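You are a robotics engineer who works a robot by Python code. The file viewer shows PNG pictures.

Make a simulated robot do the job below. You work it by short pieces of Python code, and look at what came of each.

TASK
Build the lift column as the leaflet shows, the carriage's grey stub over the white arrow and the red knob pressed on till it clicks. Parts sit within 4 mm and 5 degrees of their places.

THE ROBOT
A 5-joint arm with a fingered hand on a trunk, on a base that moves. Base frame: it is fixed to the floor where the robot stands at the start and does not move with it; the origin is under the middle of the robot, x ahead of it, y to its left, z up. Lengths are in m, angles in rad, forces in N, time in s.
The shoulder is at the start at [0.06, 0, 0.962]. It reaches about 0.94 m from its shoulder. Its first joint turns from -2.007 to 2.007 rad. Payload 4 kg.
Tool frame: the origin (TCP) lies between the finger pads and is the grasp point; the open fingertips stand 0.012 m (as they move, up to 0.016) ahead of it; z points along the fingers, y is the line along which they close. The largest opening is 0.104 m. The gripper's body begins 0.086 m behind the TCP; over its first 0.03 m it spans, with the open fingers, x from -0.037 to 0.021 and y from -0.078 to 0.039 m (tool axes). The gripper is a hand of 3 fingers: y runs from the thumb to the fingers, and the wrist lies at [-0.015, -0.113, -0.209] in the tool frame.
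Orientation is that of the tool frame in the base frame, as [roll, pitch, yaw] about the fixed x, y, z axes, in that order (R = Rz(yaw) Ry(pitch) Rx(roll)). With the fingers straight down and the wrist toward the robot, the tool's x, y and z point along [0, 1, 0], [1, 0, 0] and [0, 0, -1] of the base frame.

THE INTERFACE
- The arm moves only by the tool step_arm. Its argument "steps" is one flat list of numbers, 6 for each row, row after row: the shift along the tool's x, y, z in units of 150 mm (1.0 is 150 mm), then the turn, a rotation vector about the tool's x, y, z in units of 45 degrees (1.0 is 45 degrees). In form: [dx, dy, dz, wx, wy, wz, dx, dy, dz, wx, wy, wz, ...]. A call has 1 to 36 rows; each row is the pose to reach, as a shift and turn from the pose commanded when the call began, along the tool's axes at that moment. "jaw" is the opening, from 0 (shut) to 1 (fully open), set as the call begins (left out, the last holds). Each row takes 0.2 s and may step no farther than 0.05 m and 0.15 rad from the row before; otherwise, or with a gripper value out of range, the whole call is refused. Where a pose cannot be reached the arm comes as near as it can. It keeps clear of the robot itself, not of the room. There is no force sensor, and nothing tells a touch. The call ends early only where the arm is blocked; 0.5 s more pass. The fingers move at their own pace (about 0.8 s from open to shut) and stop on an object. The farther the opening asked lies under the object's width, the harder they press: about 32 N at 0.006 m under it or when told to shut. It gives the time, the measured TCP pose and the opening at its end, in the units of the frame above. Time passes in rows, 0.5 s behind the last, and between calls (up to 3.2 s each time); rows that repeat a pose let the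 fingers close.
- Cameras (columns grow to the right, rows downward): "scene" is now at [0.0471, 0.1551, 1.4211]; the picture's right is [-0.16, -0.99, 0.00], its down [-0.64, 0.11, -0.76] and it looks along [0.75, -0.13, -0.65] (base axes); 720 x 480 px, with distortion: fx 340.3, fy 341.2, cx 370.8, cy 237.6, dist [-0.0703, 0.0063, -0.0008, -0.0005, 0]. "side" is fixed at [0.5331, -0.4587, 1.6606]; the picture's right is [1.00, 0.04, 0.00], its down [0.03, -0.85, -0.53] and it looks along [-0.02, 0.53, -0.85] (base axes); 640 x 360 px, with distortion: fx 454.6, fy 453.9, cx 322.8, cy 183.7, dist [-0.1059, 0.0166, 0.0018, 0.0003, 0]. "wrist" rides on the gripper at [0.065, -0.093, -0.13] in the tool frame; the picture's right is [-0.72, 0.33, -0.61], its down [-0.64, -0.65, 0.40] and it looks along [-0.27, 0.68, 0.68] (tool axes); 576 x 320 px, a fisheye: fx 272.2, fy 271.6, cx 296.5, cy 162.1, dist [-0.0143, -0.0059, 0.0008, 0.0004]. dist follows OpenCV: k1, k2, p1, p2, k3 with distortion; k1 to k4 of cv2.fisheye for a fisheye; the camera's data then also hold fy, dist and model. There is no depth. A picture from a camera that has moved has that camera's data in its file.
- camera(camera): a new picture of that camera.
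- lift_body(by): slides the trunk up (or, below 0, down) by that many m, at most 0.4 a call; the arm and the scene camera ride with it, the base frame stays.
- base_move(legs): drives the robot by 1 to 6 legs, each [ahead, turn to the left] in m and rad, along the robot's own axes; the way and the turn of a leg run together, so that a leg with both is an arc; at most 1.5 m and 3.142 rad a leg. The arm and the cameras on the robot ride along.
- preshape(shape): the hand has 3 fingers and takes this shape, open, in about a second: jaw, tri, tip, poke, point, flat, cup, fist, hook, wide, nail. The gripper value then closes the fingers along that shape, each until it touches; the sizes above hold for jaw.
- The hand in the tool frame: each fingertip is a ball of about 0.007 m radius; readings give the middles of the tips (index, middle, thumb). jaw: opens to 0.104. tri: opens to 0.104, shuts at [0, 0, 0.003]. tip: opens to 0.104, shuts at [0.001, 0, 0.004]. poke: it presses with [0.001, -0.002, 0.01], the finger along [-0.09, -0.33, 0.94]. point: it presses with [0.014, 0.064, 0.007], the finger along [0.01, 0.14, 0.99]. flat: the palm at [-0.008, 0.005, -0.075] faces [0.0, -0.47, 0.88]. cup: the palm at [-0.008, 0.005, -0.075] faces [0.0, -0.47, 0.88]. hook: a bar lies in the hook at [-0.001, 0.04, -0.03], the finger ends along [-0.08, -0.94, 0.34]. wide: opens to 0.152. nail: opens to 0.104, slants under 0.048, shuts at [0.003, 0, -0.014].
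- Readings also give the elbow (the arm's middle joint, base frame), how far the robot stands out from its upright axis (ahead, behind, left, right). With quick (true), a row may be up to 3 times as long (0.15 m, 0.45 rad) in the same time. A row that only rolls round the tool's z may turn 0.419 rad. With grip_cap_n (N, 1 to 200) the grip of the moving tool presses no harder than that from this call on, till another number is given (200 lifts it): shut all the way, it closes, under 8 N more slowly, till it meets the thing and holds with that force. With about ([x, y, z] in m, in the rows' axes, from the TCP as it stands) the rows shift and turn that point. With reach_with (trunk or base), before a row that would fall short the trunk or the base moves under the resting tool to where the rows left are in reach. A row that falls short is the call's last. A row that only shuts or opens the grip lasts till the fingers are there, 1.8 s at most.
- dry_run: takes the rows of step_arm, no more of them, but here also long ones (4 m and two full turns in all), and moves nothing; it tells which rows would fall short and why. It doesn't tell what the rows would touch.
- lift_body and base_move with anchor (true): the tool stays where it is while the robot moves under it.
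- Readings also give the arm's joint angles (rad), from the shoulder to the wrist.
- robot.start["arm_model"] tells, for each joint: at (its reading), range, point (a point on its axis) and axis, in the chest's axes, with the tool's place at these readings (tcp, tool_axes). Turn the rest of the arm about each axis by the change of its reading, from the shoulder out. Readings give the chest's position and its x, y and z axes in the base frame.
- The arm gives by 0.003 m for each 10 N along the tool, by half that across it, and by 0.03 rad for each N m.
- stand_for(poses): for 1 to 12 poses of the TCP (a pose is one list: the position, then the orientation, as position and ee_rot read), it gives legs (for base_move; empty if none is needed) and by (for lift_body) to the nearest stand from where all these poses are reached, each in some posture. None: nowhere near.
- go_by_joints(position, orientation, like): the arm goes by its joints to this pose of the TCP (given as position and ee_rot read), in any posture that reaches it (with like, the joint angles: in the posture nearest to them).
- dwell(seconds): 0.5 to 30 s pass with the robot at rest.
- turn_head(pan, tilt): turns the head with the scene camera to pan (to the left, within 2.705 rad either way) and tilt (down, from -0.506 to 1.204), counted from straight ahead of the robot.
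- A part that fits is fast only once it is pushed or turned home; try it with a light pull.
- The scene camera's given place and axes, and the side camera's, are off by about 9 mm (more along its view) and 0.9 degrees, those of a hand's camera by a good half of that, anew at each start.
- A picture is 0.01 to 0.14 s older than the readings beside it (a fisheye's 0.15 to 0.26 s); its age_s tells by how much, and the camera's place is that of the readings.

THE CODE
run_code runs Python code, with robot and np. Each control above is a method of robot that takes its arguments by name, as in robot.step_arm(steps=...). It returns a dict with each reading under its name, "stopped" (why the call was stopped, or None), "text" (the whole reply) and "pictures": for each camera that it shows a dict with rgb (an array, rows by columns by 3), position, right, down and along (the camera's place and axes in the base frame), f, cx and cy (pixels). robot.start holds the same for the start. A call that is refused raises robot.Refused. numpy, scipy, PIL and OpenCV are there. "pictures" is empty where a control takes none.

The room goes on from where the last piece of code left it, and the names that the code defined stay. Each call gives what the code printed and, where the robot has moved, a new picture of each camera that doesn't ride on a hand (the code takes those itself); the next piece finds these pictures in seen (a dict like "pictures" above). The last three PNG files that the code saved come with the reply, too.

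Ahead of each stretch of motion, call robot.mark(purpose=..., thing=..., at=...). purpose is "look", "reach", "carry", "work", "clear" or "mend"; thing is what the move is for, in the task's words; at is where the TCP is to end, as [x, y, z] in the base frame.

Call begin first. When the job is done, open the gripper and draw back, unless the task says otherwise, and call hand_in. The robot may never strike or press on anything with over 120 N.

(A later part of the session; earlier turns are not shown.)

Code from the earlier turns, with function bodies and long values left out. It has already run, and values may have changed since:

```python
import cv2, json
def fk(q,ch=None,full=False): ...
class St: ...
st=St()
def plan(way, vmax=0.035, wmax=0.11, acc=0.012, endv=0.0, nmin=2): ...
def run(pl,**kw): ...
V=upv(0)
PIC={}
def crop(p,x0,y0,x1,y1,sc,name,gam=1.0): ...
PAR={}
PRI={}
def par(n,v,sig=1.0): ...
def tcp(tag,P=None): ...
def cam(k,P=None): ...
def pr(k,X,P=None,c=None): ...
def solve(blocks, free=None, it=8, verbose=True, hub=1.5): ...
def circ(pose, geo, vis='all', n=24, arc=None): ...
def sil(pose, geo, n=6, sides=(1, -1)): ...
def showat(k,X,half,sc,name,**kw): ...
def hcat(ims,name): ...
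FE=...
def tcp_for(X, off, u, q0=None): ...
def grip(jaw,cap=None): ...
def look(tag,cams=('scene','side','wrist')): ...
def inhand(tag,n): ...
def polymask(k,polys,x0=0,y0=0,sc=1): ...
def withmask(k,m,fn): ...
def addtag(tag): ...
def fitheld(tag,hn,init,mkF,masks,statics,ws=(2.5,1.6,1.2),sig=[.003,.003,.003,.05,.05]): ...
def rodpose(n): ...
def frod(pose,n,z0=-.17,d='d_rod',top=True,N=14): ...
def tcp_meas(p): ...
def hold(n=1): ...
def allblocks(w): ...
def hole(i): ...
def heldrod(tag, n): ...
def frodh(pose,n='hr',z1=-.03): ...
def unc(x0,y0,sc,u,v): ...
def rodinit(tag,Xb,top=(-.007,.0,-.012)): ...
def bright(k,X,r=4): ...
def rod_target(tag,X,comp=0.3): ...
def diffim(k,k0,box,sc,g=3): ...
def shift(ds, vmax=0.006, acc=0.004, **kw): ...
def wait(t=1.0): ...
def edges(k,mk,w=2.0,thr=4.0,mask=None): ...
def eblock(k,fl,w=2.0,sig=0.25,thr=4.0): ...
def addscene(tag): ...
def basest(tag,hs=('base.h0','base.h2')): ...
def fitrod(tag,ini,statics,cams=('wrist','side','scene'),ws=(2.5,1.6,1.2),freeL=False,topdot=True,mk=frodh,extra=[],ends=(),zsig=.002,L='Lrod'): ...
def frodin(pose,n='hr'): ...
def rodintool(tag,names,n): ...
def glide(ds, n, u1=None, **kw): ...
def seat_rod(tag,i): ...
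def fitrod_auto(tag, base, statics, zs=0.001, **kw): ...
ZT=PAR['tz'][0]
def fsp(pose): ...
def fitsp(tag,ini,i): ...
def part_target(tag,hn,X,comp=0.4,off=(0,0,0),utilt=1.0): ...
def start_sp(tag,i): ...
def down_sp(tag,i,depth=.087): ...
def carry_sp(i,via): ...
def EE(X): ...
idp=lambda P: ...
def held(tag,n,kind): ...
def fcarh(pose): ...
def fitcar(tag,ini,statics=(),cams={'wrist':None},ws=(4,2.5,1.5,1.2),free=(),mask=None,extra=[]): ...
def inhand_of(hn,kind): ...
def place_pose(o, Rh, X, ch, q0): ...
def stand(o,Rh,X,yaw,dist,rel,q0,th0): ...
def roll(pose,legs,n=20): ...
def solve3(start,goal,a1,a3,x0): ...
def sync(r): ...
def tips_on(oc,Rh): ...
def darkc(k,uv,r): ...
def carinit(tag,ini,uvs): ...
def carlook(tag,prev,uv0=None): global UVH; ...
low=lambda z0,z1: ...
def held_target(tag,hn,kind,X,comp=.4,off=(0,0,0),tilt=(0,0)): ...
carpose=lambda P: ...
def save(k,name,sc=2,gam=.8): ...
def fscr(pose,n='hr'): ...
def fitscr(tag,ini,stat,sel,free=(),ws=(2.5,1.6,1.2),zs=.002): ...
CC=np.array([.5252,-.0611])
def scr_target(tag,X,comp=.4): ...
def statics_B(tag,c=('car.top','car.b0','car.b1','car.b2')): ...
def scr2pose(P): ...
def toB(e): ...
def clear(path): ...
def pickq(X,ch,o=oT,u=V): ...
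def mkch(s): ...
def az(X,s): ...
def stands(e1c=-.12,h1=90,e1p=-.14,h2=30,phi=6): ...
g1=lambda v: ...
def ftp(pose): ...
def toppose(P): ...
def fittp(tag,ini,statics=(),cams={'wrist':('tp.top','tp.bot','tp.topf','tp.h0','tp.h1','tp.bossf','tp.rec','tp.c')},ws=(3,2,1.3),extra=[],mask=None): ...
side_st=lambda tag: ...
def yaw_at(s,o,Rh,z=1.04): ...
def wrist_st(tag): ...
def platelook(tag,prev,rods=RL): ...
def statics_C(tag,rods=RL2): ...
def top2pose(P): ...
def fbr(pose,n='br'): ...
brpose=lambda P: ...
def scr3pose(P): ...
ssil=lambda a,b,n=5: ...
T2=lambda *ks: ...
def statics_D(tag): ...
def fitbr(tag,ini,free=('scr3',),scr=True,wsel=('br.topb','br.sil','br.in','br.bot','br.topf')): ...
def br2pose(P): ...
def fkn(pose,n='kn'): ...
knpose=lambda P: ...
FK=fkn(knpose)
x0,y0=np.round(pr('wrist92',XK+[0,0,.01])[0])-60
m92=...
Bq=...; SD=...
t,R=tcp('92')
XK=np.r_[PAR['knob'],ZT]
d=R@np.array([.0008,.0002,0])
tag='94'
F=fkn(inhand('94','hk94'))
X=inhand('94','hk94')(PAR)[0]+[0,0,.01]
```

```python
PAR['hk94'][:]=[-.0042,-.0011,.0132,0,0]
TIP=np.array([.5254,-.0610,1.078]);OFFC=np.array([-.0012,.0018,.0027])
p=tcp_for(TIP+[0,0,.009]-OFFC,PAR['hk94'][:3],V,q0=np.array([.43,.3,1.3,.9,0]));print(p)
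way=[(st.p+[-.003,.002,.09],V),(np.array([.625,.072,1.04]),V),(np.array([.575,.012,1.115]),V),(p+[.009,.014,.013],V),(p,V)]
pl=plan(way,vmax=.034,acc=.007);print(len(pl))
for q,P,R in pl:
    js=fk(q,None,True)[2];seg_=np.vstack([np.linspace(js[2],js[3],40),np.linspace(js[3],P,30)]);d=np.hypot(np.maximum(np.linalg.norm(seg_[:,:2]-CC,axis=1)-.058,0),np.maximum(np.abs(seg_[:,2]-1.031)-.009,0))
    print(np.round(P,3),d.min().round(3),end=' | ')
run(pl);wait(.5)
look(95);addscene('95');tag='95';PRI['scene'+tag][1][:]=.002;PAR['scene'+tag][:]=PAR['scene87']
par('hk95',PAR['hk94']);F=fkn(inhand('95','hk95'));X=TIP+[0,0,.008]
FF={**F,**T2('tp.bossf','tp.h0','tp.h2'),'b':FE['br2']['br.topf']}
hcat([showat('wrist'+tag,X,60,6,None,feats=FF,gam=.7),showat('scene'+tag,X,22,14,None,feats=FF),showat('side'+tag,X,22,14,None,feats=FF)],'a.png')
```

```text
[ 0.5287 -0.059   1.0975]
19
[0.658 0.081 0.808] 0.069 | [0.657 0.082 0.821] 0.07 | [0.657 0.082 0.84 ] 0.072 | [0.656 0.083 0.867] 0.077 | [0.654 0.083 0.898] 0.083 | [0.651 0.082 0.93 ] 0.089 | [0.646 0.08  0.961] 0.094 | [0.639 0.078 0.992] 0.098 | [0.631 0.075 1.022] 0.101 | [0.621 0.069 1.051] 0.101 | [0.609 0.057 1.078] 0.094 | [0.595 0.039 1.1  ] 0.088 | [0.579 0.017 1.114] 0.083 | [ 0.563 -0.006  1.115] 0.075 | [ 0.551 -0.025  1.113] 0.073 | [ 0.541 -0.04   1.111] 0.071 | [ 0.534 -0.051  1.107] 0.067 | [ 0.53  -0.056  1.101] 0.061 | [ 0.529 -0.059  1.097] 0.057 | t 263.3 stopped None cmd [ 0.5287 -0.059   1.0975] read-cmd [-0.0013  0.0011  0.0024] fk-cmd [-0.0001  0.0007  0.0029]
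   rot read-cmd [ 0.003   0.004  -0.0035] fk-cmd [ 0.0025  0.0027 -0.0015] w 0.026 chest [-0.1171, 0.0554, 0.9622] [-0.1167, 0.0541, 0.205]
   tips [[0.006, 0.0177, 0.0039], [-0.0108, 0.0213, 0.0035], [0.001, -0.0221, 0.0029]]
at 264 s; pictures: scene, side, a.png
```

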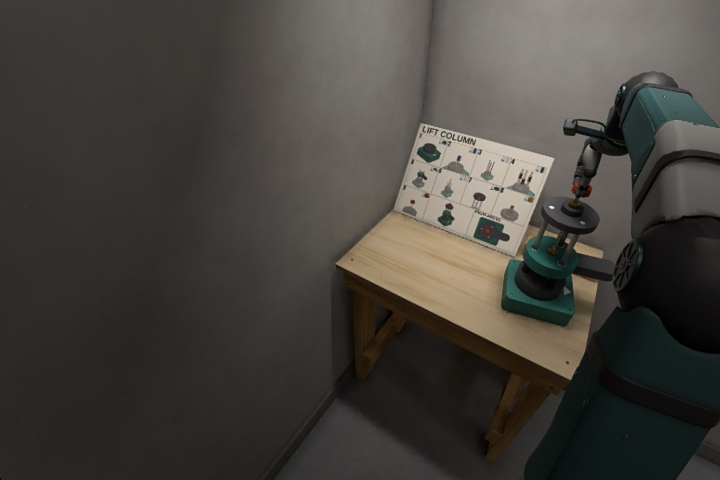

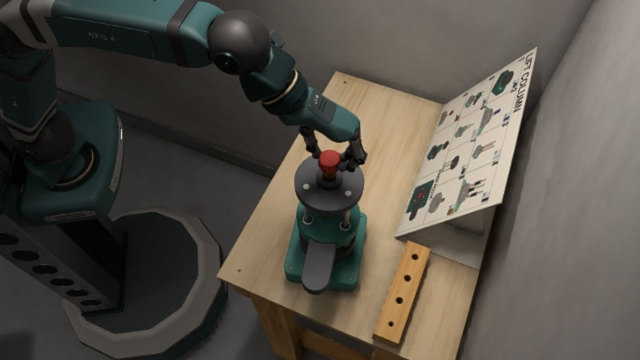

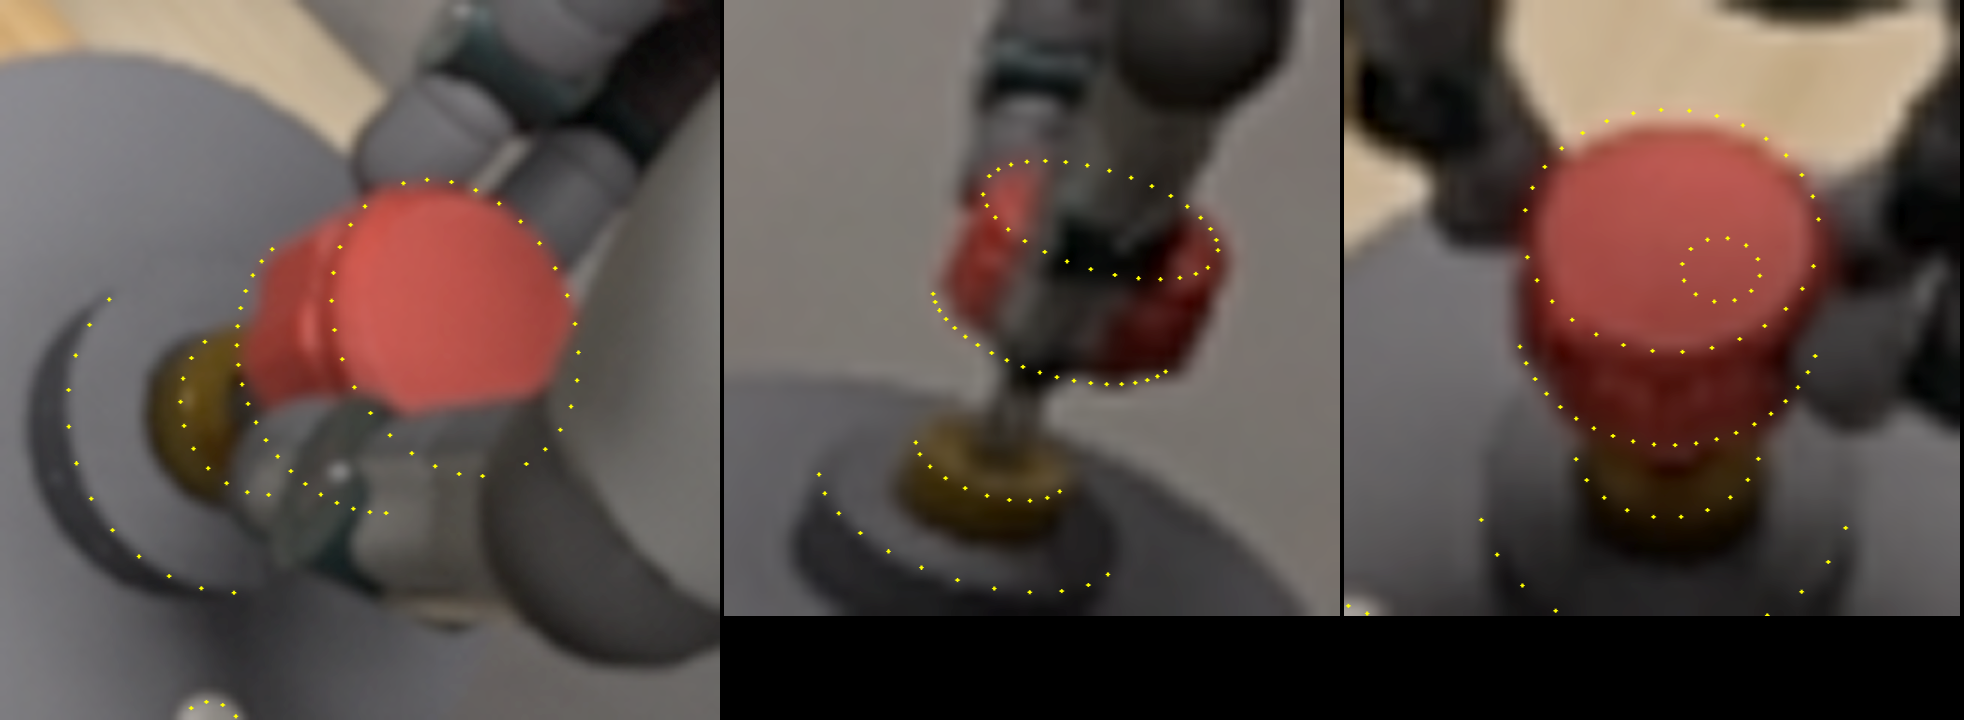

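```python
par('d_kn',[.0157,.018,.017,.0157,.0174],[.001,.002,.001,.001,.001])
def fkn(pose,n='kn'):
    d=lambda P:P['d_kn']
    return {n+'.topb':circ(pose,lambda P:(0,0,d(P)[1]-.0003,d(P)[0]),'back',18),n+'.topf':circ(pose,lambda P:(0,0,d(P)[1]-.0003,d(P)[3]),'front',16),
            n+'.bot':circ(pose,lambda P:(0,0,.0003,d(P)[2]),'front',24),n+'.sil':sil(pose,lambda P:(0,0,.002,.012,d(P)[4]),4)}
x0,y0=np.round(pr('wrist95',TIP+[0,0,.008])[0])-60
mkn=polymask('wrist95',[[(215,500),(225,440),(260,392),(340,385),(385,385),(410,402),(530,385),(565,315),(650,170),(720,100),(720,720),(330,640)]],x0,y0,6)
mkn2=mkn|polymask('wrist95',[[(345,170),(400,70),(430,0),(720,0),(720,200),(590,330),(560,470),(250,440),(232,350),(250,250),(340,195)]],x0,y0,6)
x0,y0=np.round(pr('scene95',TIP+[0,0,.008])[0])-22
def mscn(tag,X):
    x0,y0=np.round(pr('scene'+tag,X)[0])-22
    return polymask('scene'+tag,[[(325,100),(480,140),(440,230),(385,340),(375,420),(255,400),(275,320),(320,200)]],x0,y0,14)
def kn_blocks(tag,F,w):
    t=inhand(tag,'hk'+tag)(PAR)[0]
    Bq=withmask('wrist'+tag,mkn,lambda:eblock('wrist'+tag,{k:F[k] for k in('kn.topb','kn.topf','kn.bot')},w,thr=3))
    Bq+=eblock('side'+tag,{k:F[k] for k in('kn.topb','kn.topf','kn.bot')},w,thr=3)
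    Bq+=withmask('scene'+tag,mscn(tag,t-[-.0004,.0006,.001]),lambda:eblock('scene'+tag,{k:F[k] for k in('kn.sil','kn.bot')},w,thr=3))
    return Bq
def fitkn(tag,ini,free=(),zs=.001,more=None):
    hn='hk'+tag;par(hn,ini,[.001,.001,zs,.03,.03]);pose=inhand(tag,hn);F=fkn(pose)
    for w in(2.5,1.8,1.3):
        Bq=[b for k,fl in statics_D(tag) for b in eblock(k,fl,w)]
        Bq+=withmask('wrist'+tag,mkn2,lambda:eblock('wrist'+tag,T2('tp.top','tp.bot','tp.topf','tp.h0','tp.h2','tp.bossf','tp.bossl'),w,thr=3))
        Bq+=kn_blocks(tag,F,w)
        if more: Bq+=more(w)
        SD=solve(Bq,free=[hn,'tcp'+tag,'scene'+tag,'side'+tag]+list(free),it=4,verbose=False)
    t,R=pose(PAR);print(hn,PAR[hn],'+-',SD[hn],[(n,PAR[n],SD[n]) for n in free],'\n bottom',t,'axis',R[:,2],'off tip',t-TIP,'cap',t+R[:,2]*PAR['d_kn'][1],'tcp-cmd',tcp(tag)[0]-PIC['wrist'+tag]['cmd'][0],'rms',[round(float(np.sqrt(np.mean(f(PAR)**2))),2) for n,f in Bq])
    X=t;hcat([showat('wrist'+tag,X,50,8,None,gam=.7),showat('scene'+tag,X,20,14,None,gam=.7),showat('side'+tag,X,20,14,None,gam=.7)],'a.png')
    return t,R
FK=fkn(knpose)
def more(w):
    B=withmask('wrist92',m92,lambda:eblock('wrist92',{k:FK[k] for k in('kn.topb','kn.topf','kn.bot')},w,thr=3))
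    for k in('side78','scene78'): B+=eblock(k,{a:FK[a] for a in('kn.topb','kn.topf','kn.bot')},w)
    return B
tb,Rb=fitkn('95',PAR['hk94'],free=('d_kn','knob','tcp92'),more=more)
```

```text
hk95 [-0.0066 -0.001   0.0135  0.0131 -0.0584] +- [0.0001 0.0002 0.0003 0.0087 0.0073] [('d_kn', array([0.0163, 0.017 , 0.0174, 0.0159, 0.0178]), array([0.0001, 0.0003, 0.0001, 0.0001, 0.0002])), ('knob', array([0.6566, 0.0802]), array([0.0002, 0.0002])), ('tcp92', array([ 0.0011, -0.0006, -0.0017,  0.0012,  0.0019, -0.    ]), array([0.0003, 0.0003, 0.0005, 0.002 , 0.002 , 0.002 ]))] 
 bottom [ 0.5241 -0.0629  1.0866] axis [0.0334 0.0528 0.998 ] off tip [-0.0013 -0.0019  0.0086] cap [ 0.5247 -0.062   1.1036] tcp-cmd [-0.0019  0.0022  0.0026] rms [0.54, 0.55, 0.32, 0.87, 1.35, 0.81, 1.63, 1.64, 0.67, 1.66, 0.81, 0.55]
at 264 s; pictures: a.png
```

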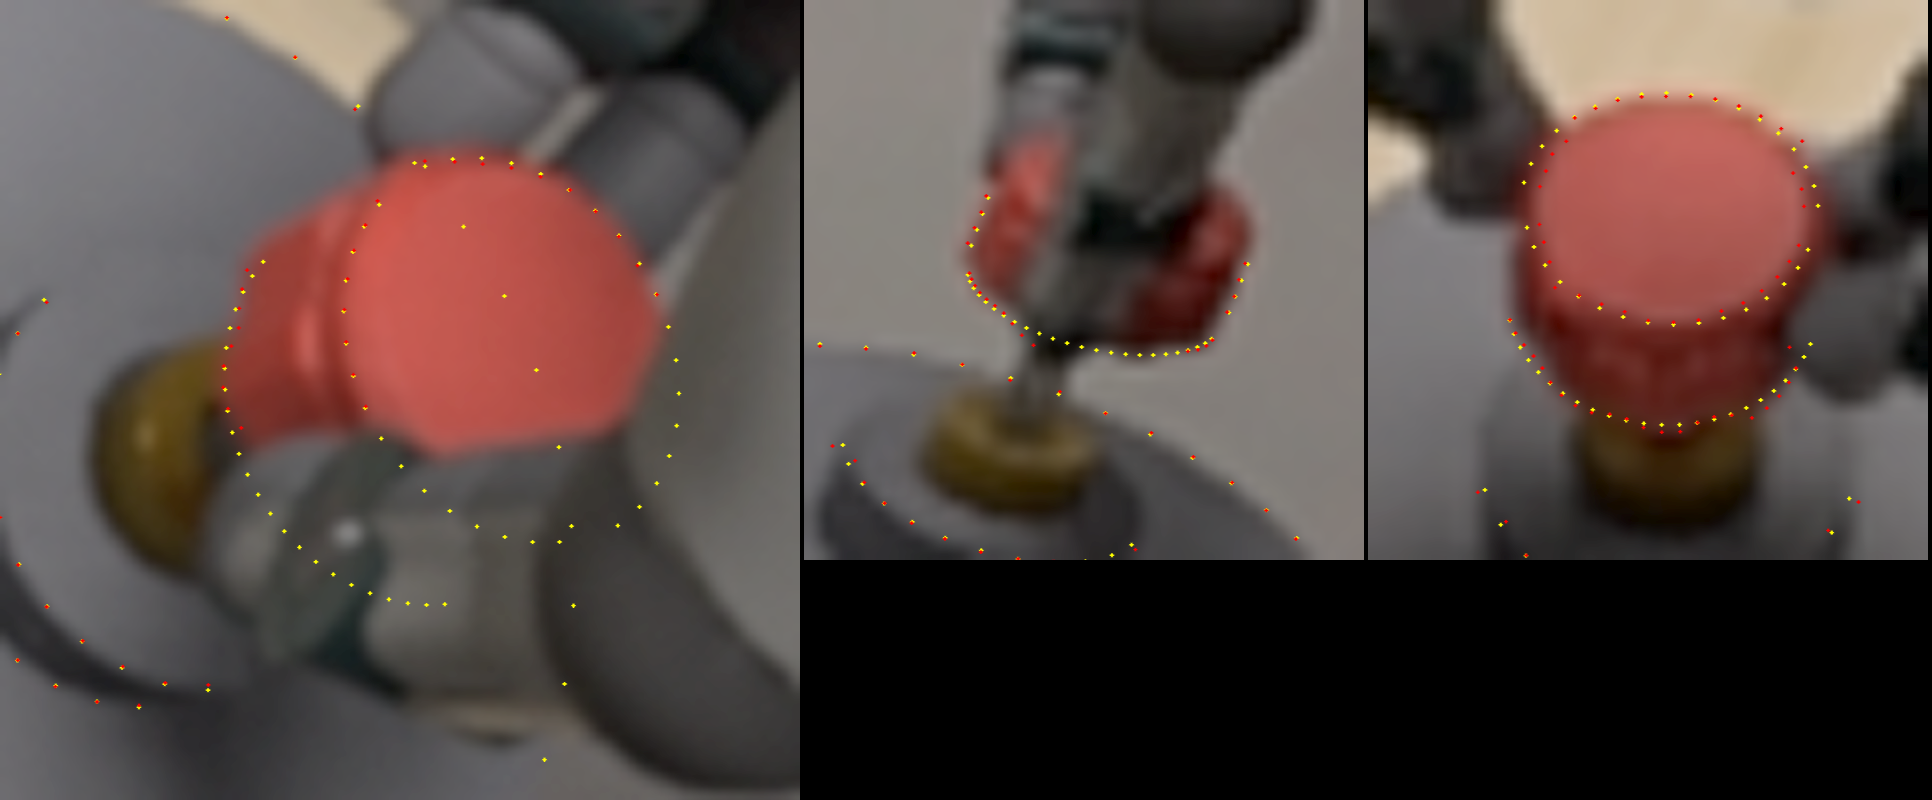

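```python
def zoom(k,box,sc,gam=.8,grid=True):
    x0,y0,x1,y1=box;a=PIC[k]['avg'][y0:y1,x0:x1];a=a/np.percentile(a[:,:,0],99)*235;a=(255*(np.clip(a,0,255)/255.)**gam).astype(np.uint8)
    im=cv2.resize(a,None,fx=sc,fy=sc,interpolation=cv2.INTER_CUBIC)
    if grid:
        for x in range(0,x1-x0,10): im[:,x*sc]=im[:,x*sc]//2+100
        for y in range(0,y1-y0,10): im[y*sc]=im[y*sc]//2+100
    return im
box=(258,184,324,244)
hcat([zoom(k,box,10) for k in('wrist93','wrist94','wrist95')],'a.png')
f=F['kn.topb']('side95');o_=f(PAR,cam('side95')[0]);print(type(o_),np.shape(o_));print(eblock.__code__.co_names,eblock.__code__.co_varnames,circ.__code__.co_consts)
```

```text
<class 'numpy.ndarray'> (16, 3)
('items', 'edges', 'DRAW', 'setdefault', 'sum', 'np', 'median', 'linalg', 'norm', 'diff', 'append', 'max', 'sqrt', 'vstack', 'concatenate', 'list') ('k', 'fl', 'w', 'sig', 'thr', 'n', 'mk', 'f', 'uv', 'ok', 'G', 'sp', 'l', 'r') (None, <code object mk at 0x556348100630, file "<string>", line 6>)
at 264 s; pictures: a.png
```

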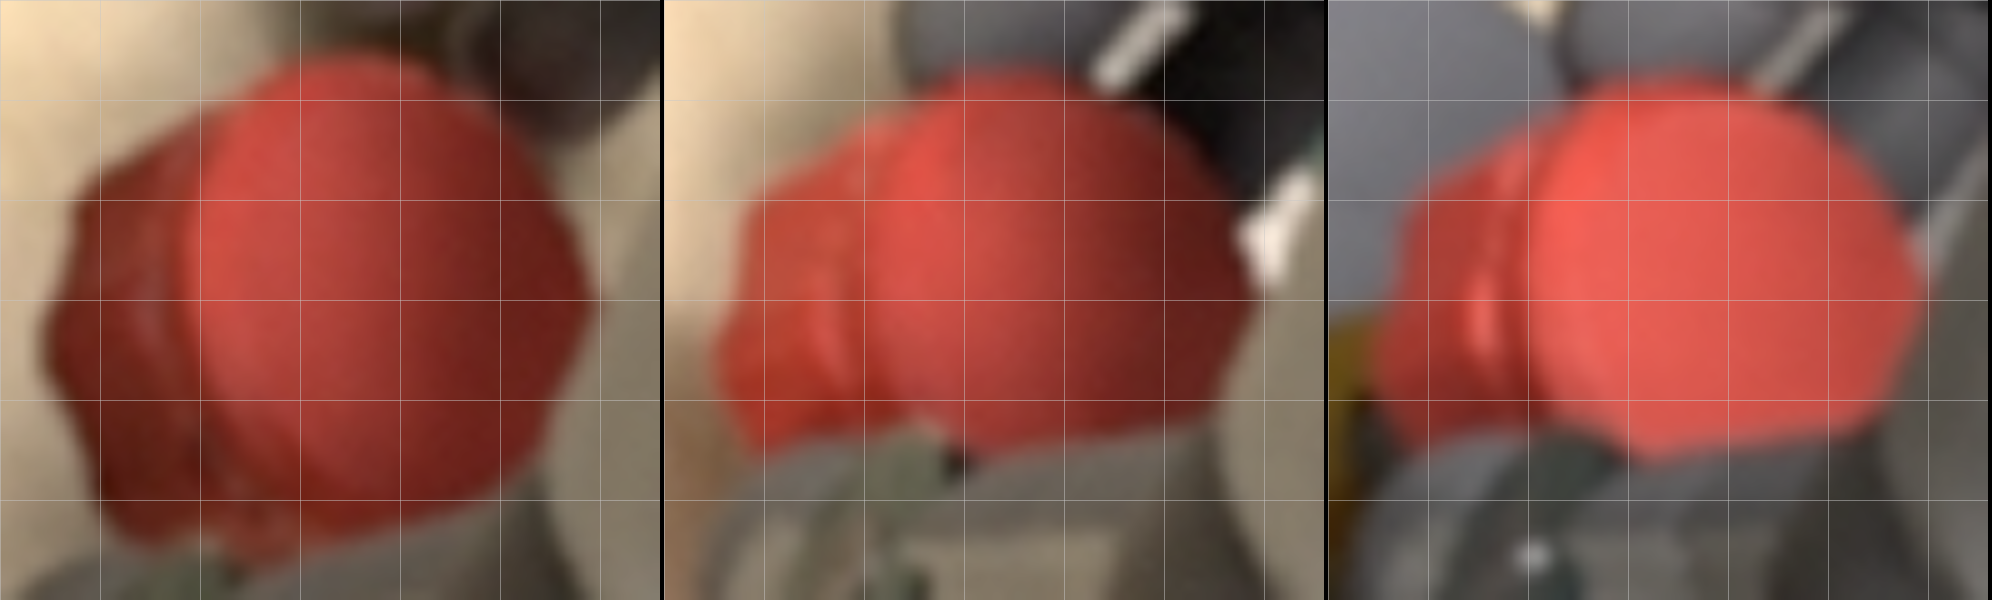

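```python
from scipy.ndimage import map_coordinates
def rect(k,zs=(1.04,1.115),hw=.03,res=.0001):
    c=cam(k)[0];v=np.r_[TIP[:2]-c[:2],0];v/=np.linalg.norm(v);l=np.array([v[1],-v[0],0])   # to the right, as seen
    s=np.arange(-hw,hw,res);z=np.arange(zs[1],zs[0],-res);S,Z=np.meshgrid(s,z)
    P=np.r_[TIP[:2],0]+S[...,None]*l+Z[...,None]*np.array([0,0,1.]);uv=pr(k,P.reshape(-1,3))
    im=np.stack([map_coordinates(PIC[k]['avg'][:,:,i],[uv[:,1],uv[:,0]],order=3).reshape(S.shape) for i in range(3)],-1);return im,s,z,l
def cmpax(tag,zr={'scene':[(1.088,1.098),(1.052,1.060),(1.066,1.074)],'side':[(1.092,1.102),(1.050,1.058)]}):
    ims=[]
    for c in('scene','side'):
        im,s,z,l=rect(c+tag);lin=(np.clip(im,0,255)/255.)**2.2
        for j,(a,b) in enumerate(zr[c]):
            pr_=lin[(z>a)&(z<b)].mean(0);g=np.linalg.norm(np.gradient(np.sqrt(pr_),axis=0),axis=1)
            if j==0:
                f=(pr_[:,0]-pr_[:,1])/(pr_.sum(1)+.02);g=np.abs(np.gradient(f))
            r0=[.018,.0113,.004][j];m1=(s>-r0-.004)&(s<-r0+.003);m2=(s>r0-.003)&(s<r0+.004);e1=s[m1][g[m1].argmax()];e2=s[m2][g[m2].argmax()]
            print(c,['knob','collar','screw'][j],'centre',round((e1+e2)/2,5),'half',round((e2-e1)/2,5),'along',l[:2])
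        o=(255*(np.clip(im,0,255)/255.)**.7).astype(np.uint8)
        for x in(-.018,-.0113,0,.0113,.018): o[::4,int(round((x+.03)/.0001))]=(255,255,0)
        ims.append(o)
    hcat(ims,'b.png')
cmpax('95')
```

```text
scene knob centre 0.00155 half 0.01705 along [-0.4081 -0.9129]
scene collar centre -0.00055 half 0.01025 along [-0.4081 -0.9129]
scene screw centre 0.00055 half 0.00375 along [-0.4081 -0.9129]
side knob centre -5e-05 half 0.01735 along [0.9999 0.0126]
side collar centre -0.0005 half 0.0117 along [0.9999 0.0126]
at 264 s; pictures: b.png
```

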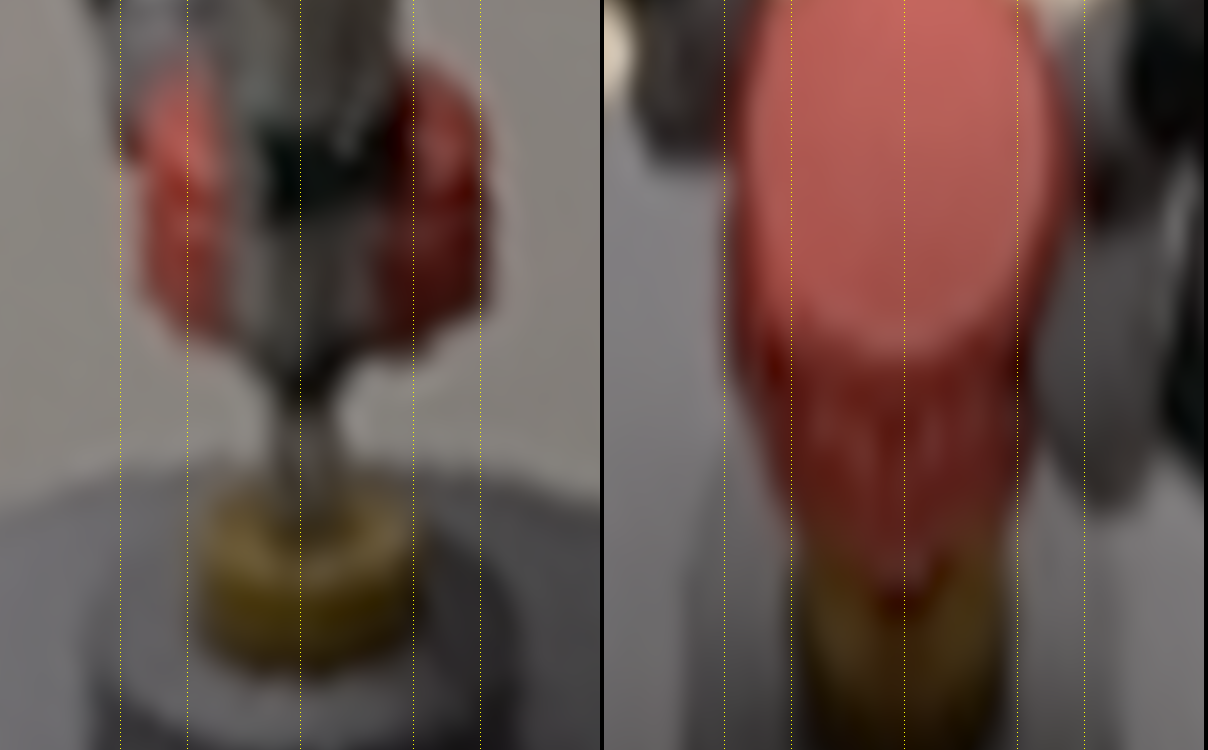

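```python
glide([[.0008,.0014,-.006]],4);wait(.5)
look(96);addscene('96');tag='96';PRI['scene'+tag][1][:]=.002;PAR['scene'+tag][:]=PAR['scene95']
tb,Rb=fitkn('96',PAR['hk95'])
cmpax('96',{'scene':[(1.082,1.092),(1.052,1.060),(1.064,1.069)],'side':[(1.088,1.098),(1.050,1.056)]})
```

```text
t 264.9 stopped None cmd [ 0.5295 -0.0576  1.0915] read-cmd [-0.0022  0.0008  0.0027] fk-cmd [-0.0011  0.0006  0.0029]
   rot read-cmd [ 0.004   0.0038 -0.0061] fk-cmd [ 0.0041  0.0044 -0.0037] w 0.026 chest [-0.1172, 0.0555, 0.9622] [-0.1167, 0.0541, 0.205]
   tips [[0.006, 0.0177, 0.0039], [-0.0108, 0.0213, 0.0035], [0.001, -0.0221, 0.0029]]
hk96 [-0.0067 -0.0014  0.0132  0.0299 -0.0725] +- [0.0001 0.0002 0.0002 0.0079 0.0066] [] 
 bottom [ 0.5239 -0.062   1.0814] axis [0.0524 0.0619 0.9967] off tip [-0.0015 -0.001   0.0034] cap [ 0.5247 -0.0609  1.0983] tcp-cmd [-0.0026  0.0018  0.0031] rms [0.5, 0.69, 0.3, 0.84, 1.39, 0.82, 1.19, 1.71, 0.64]
scene knob centre 0.0004 half 0.017 along [-0.408 -0.913]
scene collar centre 0.0013 half 0.012 along [-0.408 -0.913]
scene screw centre 0.00085 half 0.00365 along [-0.408 -0.913]
side knob centre -5e-05 half 0.01755 along [0.9999 0.0126]
side collar centre -0.0007 half 0.0116 along [0.9999 0.0126]
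at 265 s; pictures: scene, side, a.png, b.png
```

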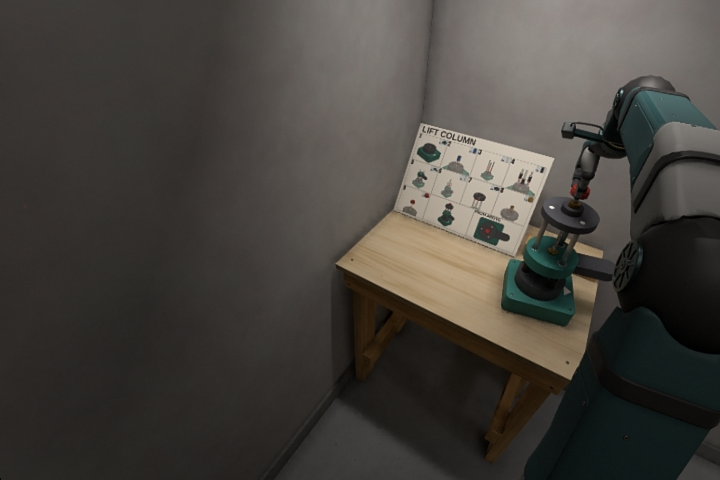

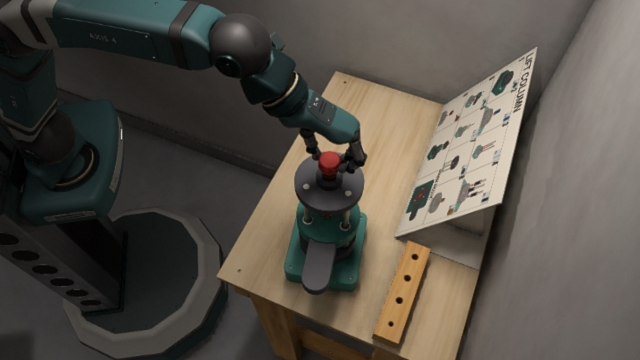

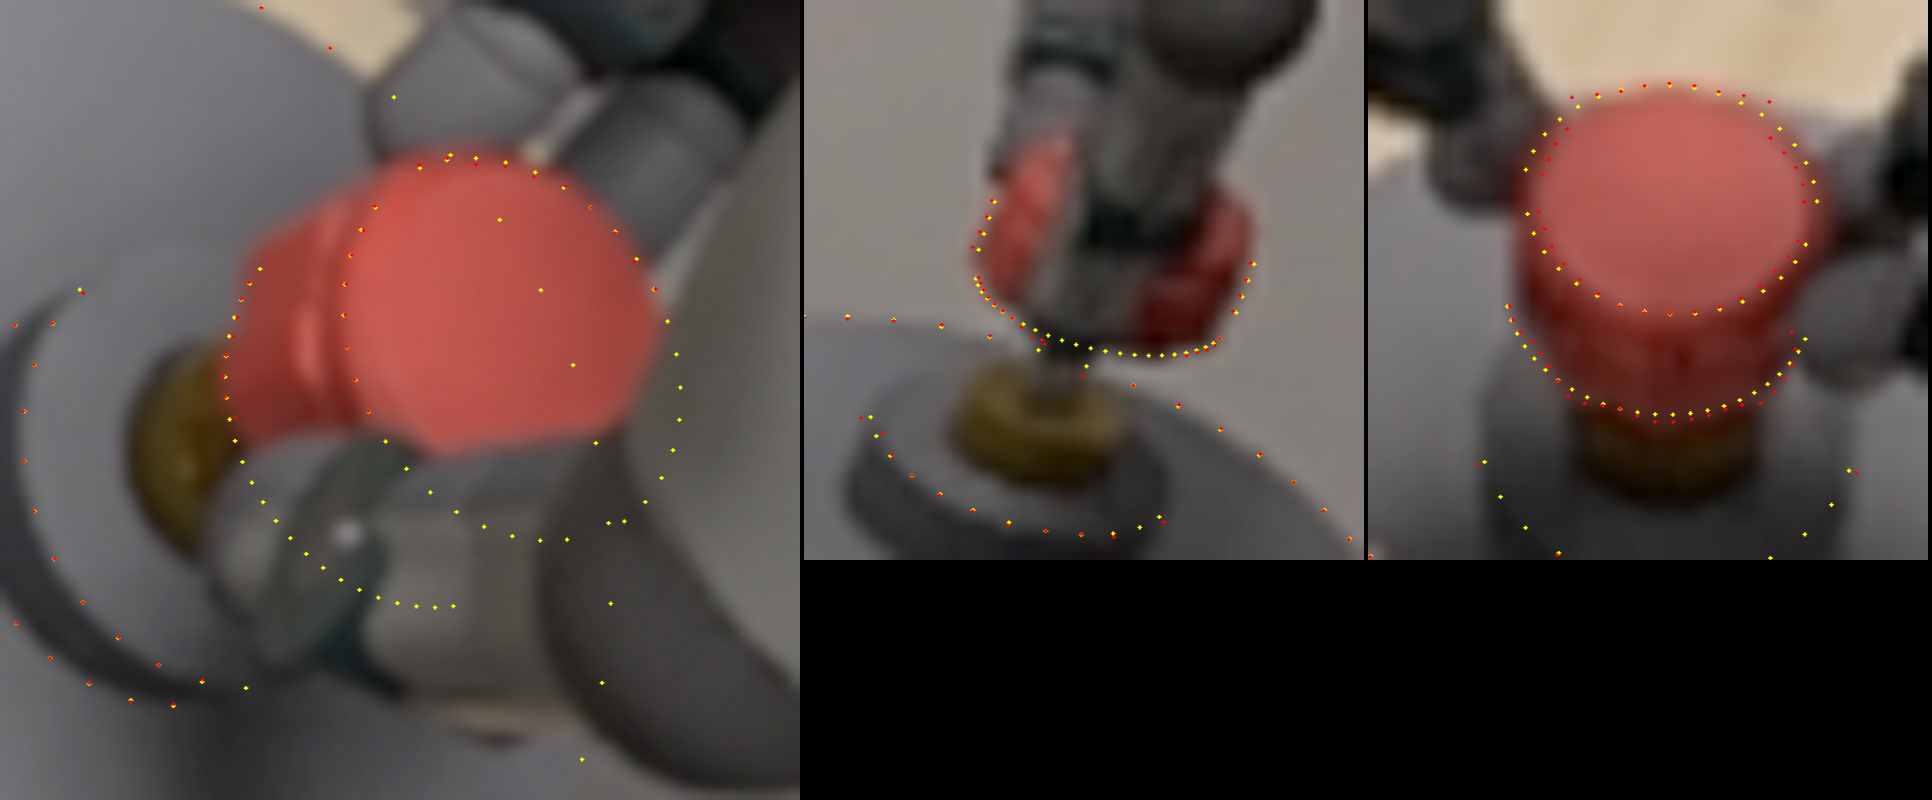

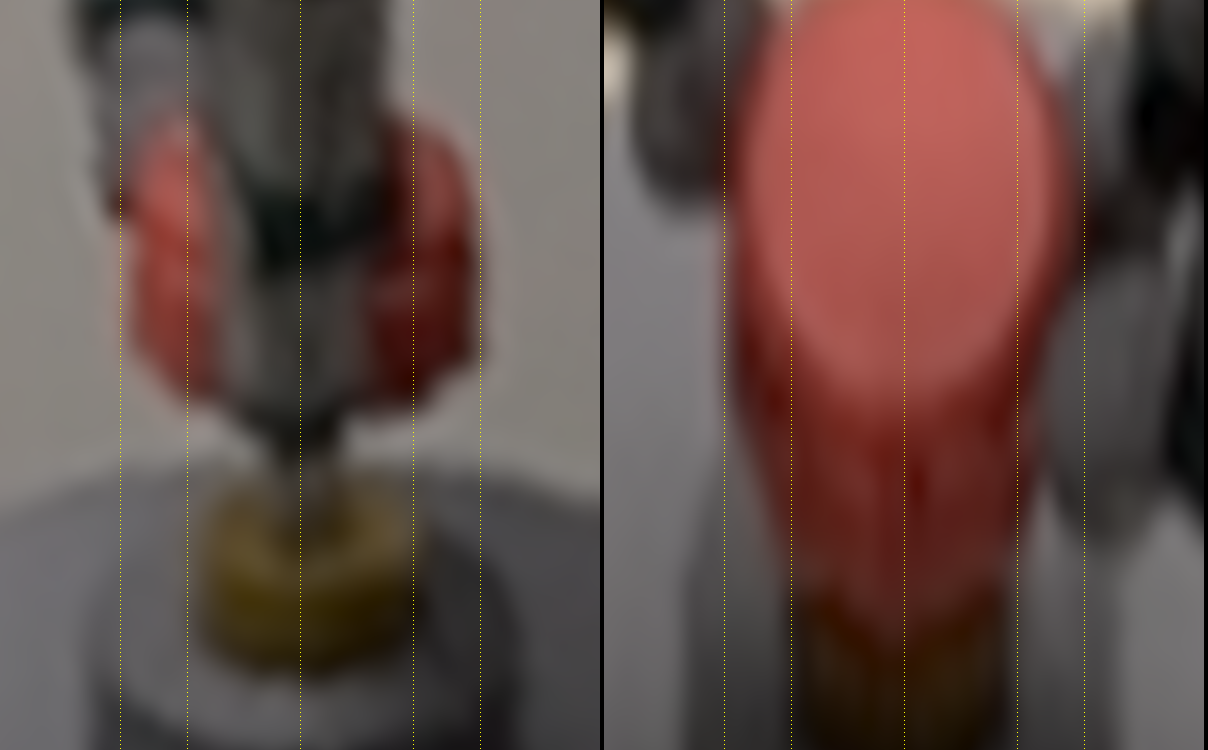

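```python
robot.mark(purpose='work',thing='red knob',at=[float(x) for x in st.p+[.0004,0,-.02]])
shift([[.0004,0,-.002],[.0004,0,-.011]],vmax=.0022,acc=.0015);wait(.5)
look(97);addscene('97');tag='97';PRI['scene'+tag][1][:]=.002;PAR['scene'+tag][:]=PAR['scene96']
tb,Rb=fitkn('97',PAR['hk96'],zs=.002)
```

```text
t 266.9 stopped None cmd [ 0.5299 -0.0576  1.0805] read-cmd [-0.0021  0.0004  0.0017] fk-cmd [-0.0017  0.0007  0.0023]
   rot read-cmd [ 0.004   0.0038 -0.0042] fk-cmd [ 0.0043  0.0054 -0.0038] w 0.026 chest [-0.1172, 0.0555, 0.9622] [-0.1167, 0.0541, 0.205]
   tips [[0.006, 0.0177, 0.0039], [-0.0108, 0.0213, 0.0035], [0.001, -0.0221, 0.0029]]
hk97 [-0.0066 -0.0019  0.0127  0.0425 -0.077 ] +- [0.0001 0.0002 0.0002 0.0078 0.0066] [] 
 bottom [ 0.5237 -0.0615  1.0705] axis [0.0653 0.0614 0.996 ] off tip [-0.0017 -0.0005 -0.0075] cap [ 0.5248 -0.0604  1.0875] tcp-cmd [-0.0027  0.002   0.0027] rms [0.6, 0.69, 0.31, 0.82, 1.39, 0.66, 1.52, 1.51, 1.27]
at 267 s; pictures: scene, side, a.png
```

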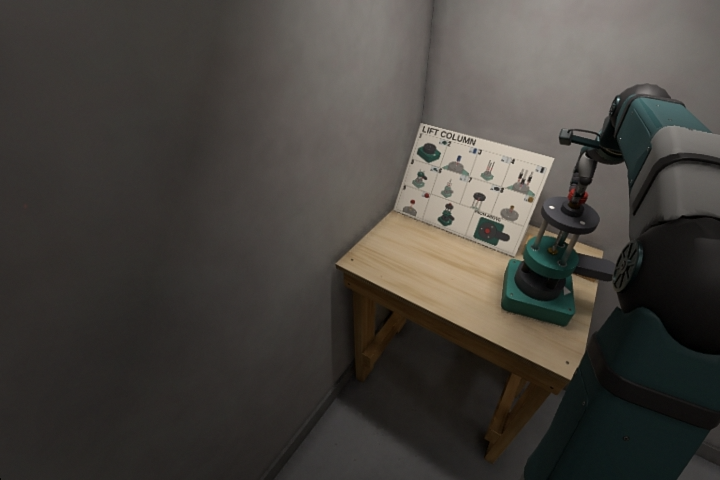

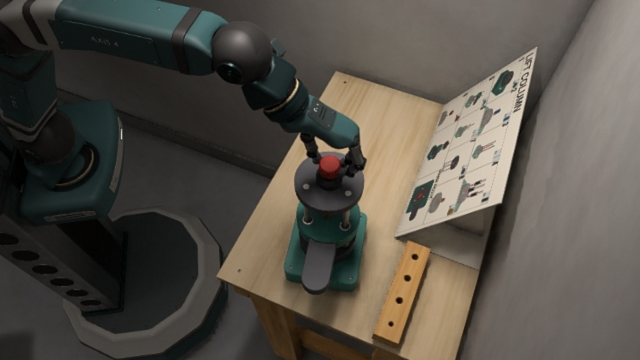

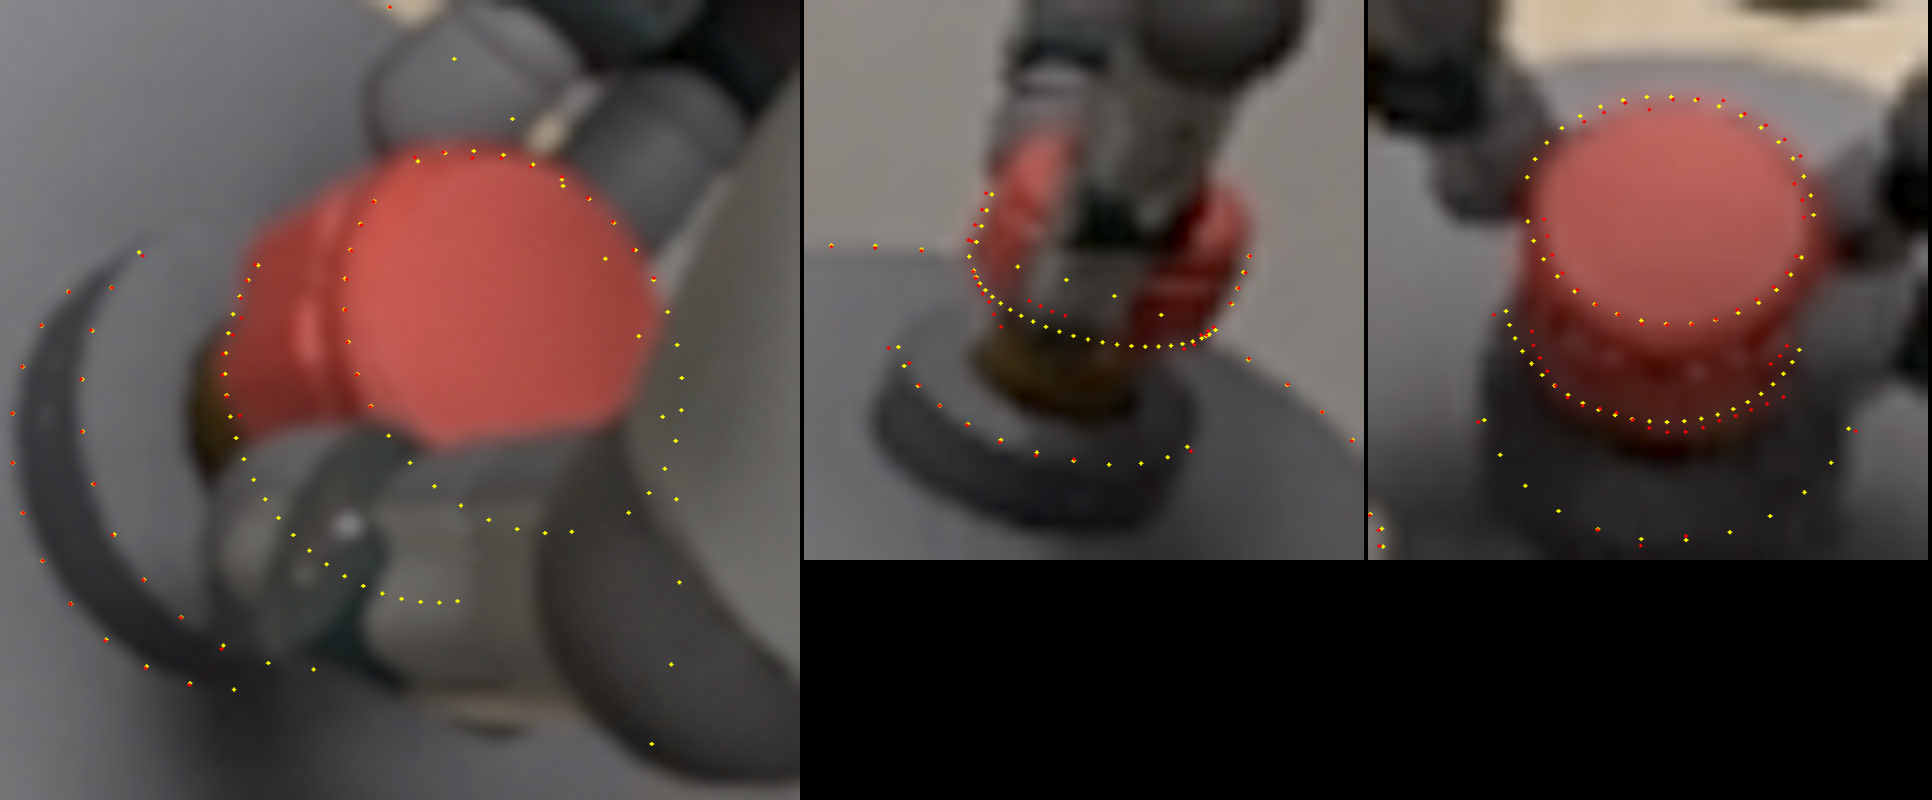

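```python
glide([[.0003,0,-.011]],6);wait(.5)
look(98);addscene('98');tag='98';PRI['scene'+tag][1][:]=.002;PAR['scene'+tag][:]=PAR['scene97']
tb,Rb=fitkn('98',PAR['hk97'],zs=.002)
```

```text
t 268.8 stopped None cmd [ 0.5302 -0.0576  1.0695] read-cmd [-0.0015  0.0015  0.0082] fk-cmd [-0.0007  0.0004  0.0071]
   rot read-cmd [ 0.0025 -0.0023 -0.0053] fk-cmd [ 0.0032  0.0005 -0.004 ] w 0.0258 chest [-0.1183, 0.0562, 0.9619] [-0.1167, 0.0541, 0.205]
   tips [[0.0073, 0.0173, 0.0036], [-0.0107, 0.0206, 0.0026], [0.001, -0.0221, 0.0029]]
hk98 [-0.0067 -0.0017  0.0115  0.0337 -0.0889] +- [0.0001 0.0002 0.0002 0.008  0.0071] [] 
 bottom [ 0.5241 -0.062   1.0664] axis [0.0537 0.0775 0.9955] off tip [-0.0013 -0.001  -0.0116] cap [ 0.525  -0.0606  1.0833] tcp-cmd [-0.0028  0.0017  0.0083] rms [0.62, 0.62, 0.31, 0.76, 1.42, 0.92, 1.49, 1.54, 0.86]
at 269 s; pictures: scene, side, a.png
```

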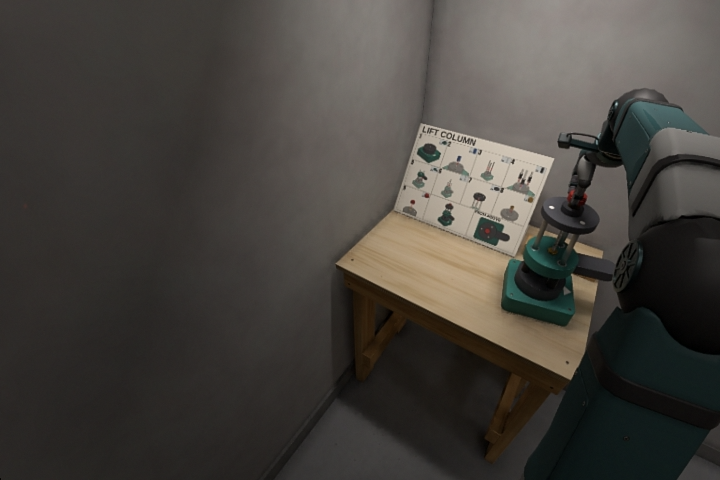

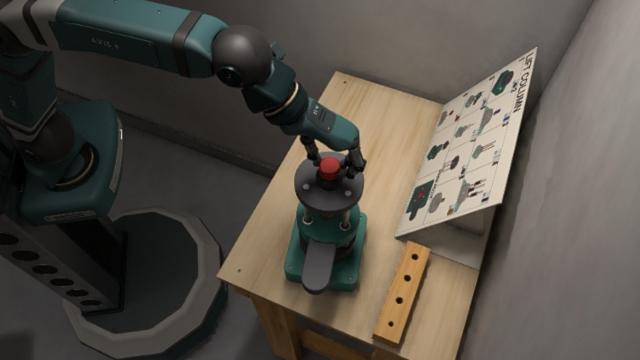

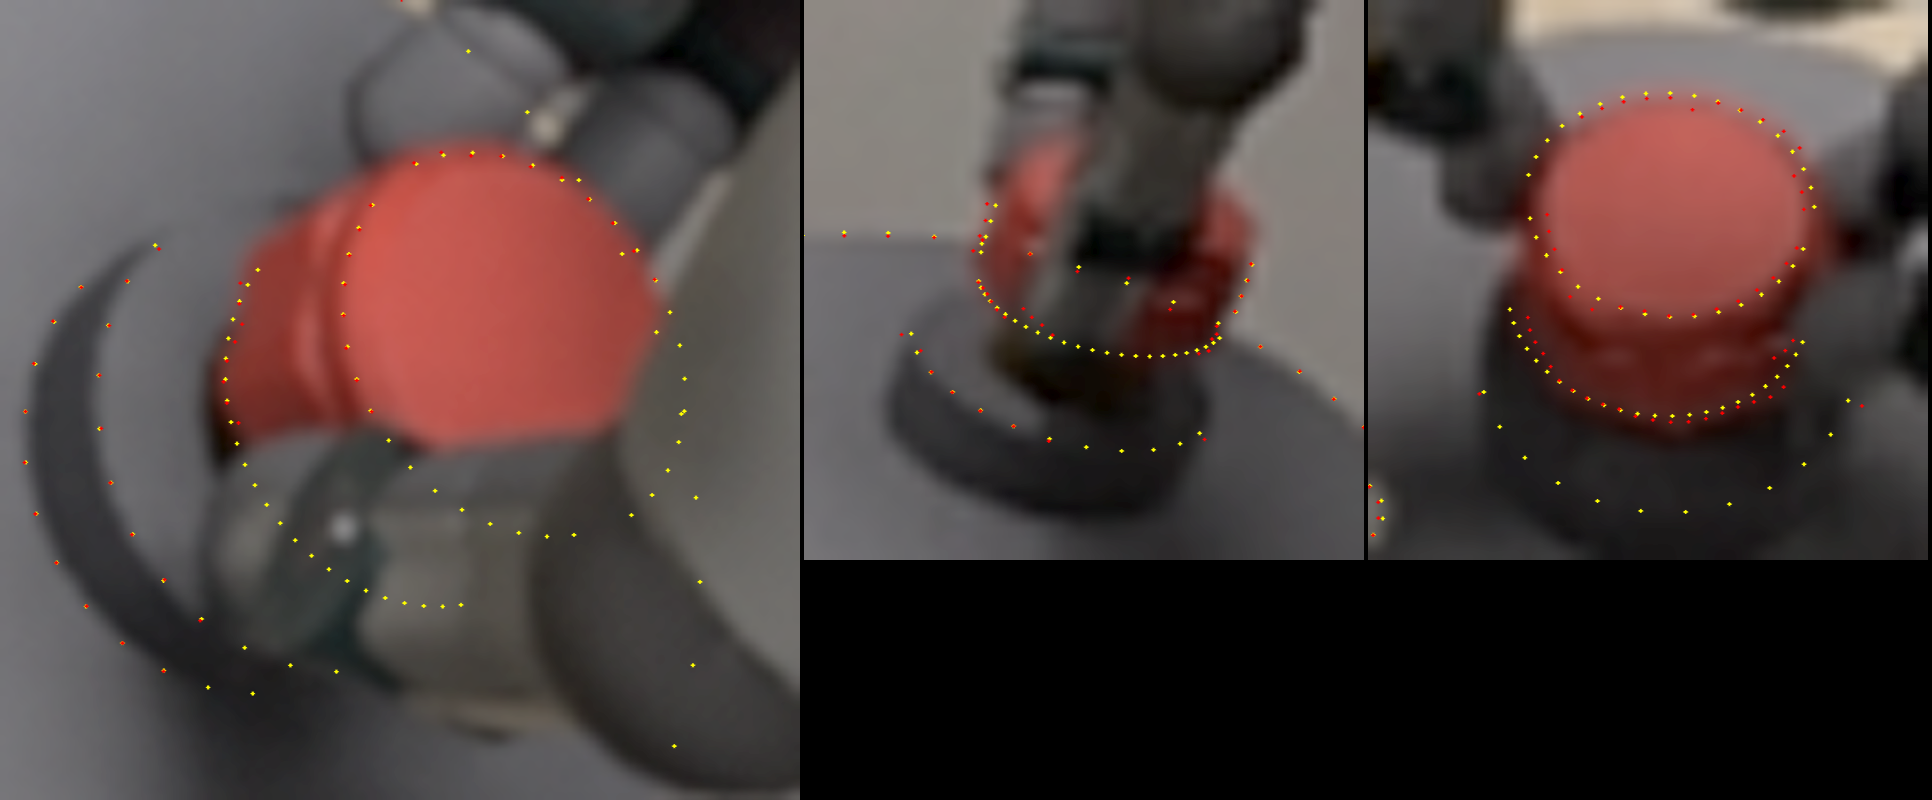

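```python
glide([[.0003,0,-.007]],5,jaw=0,grip_cap_n=200);wait(.5)
look(99);addscene('99');tag='99';PRI['scene'+tag][1][:]=.002;PAR['scene'+tag][:]=PAR['scene98']
tb,Rb=fitkn('99',PAR['hk98'],zs=.003)
u=np.round(pr('side99',TIP)[0]).astype(int)
hcat([diffim('side99','side98',(u[0]-22,u[1]-22,u[0]+22,u[1]+22),14),diffim('side98','side97',(u[0]-22,u[1]-22,u[0]+22,u[1]+22),14)],'b.png')
```

```text
t 270.5 stopped None cmd [ 0.5305 -0.0576  1.0625] read-cmd [-0.0025  0.0017  0.0143] fk-cmd [-0.0003  0.0008  0.0129]
   rot read-cmd [ 0.0036 -0.0066 -0.0015] fk-cmd [ 0.0023 -0.0034 -0.0031] w 0.0244 chest [-0.1204, 0.0563, 0.9622] [-0.1167, 0.0541, 0.205]
   tips [[0.0042, 0.0172, 0.0031], [-0.0127, 0.0204, 0.0024], [-0.0001, -0.0216, 0.0027]]
hk99 [-0.0081 -0.0004  0.0123 -0.039  -0.1229] +- [0.0001 0.0002 0.0002 0.0105 0.0084] [] 
 bottom [ 0.5249 -0.0624  1.0649] axis [-0.0133  0.1253  0.992 ] off tip [-0.0005 -0.0014 -0.0131] cap [ 0.5246 -0.0603  1.0817] tcp-cmd [-0.0034  0.0029  0.0147] rms [0.75, 0.73, 0.37, 1.1, 1.43, 0.69, 1.6, 1.43, 1.1]
at 271 s; pictures: scene, side, a.png, b.png
```

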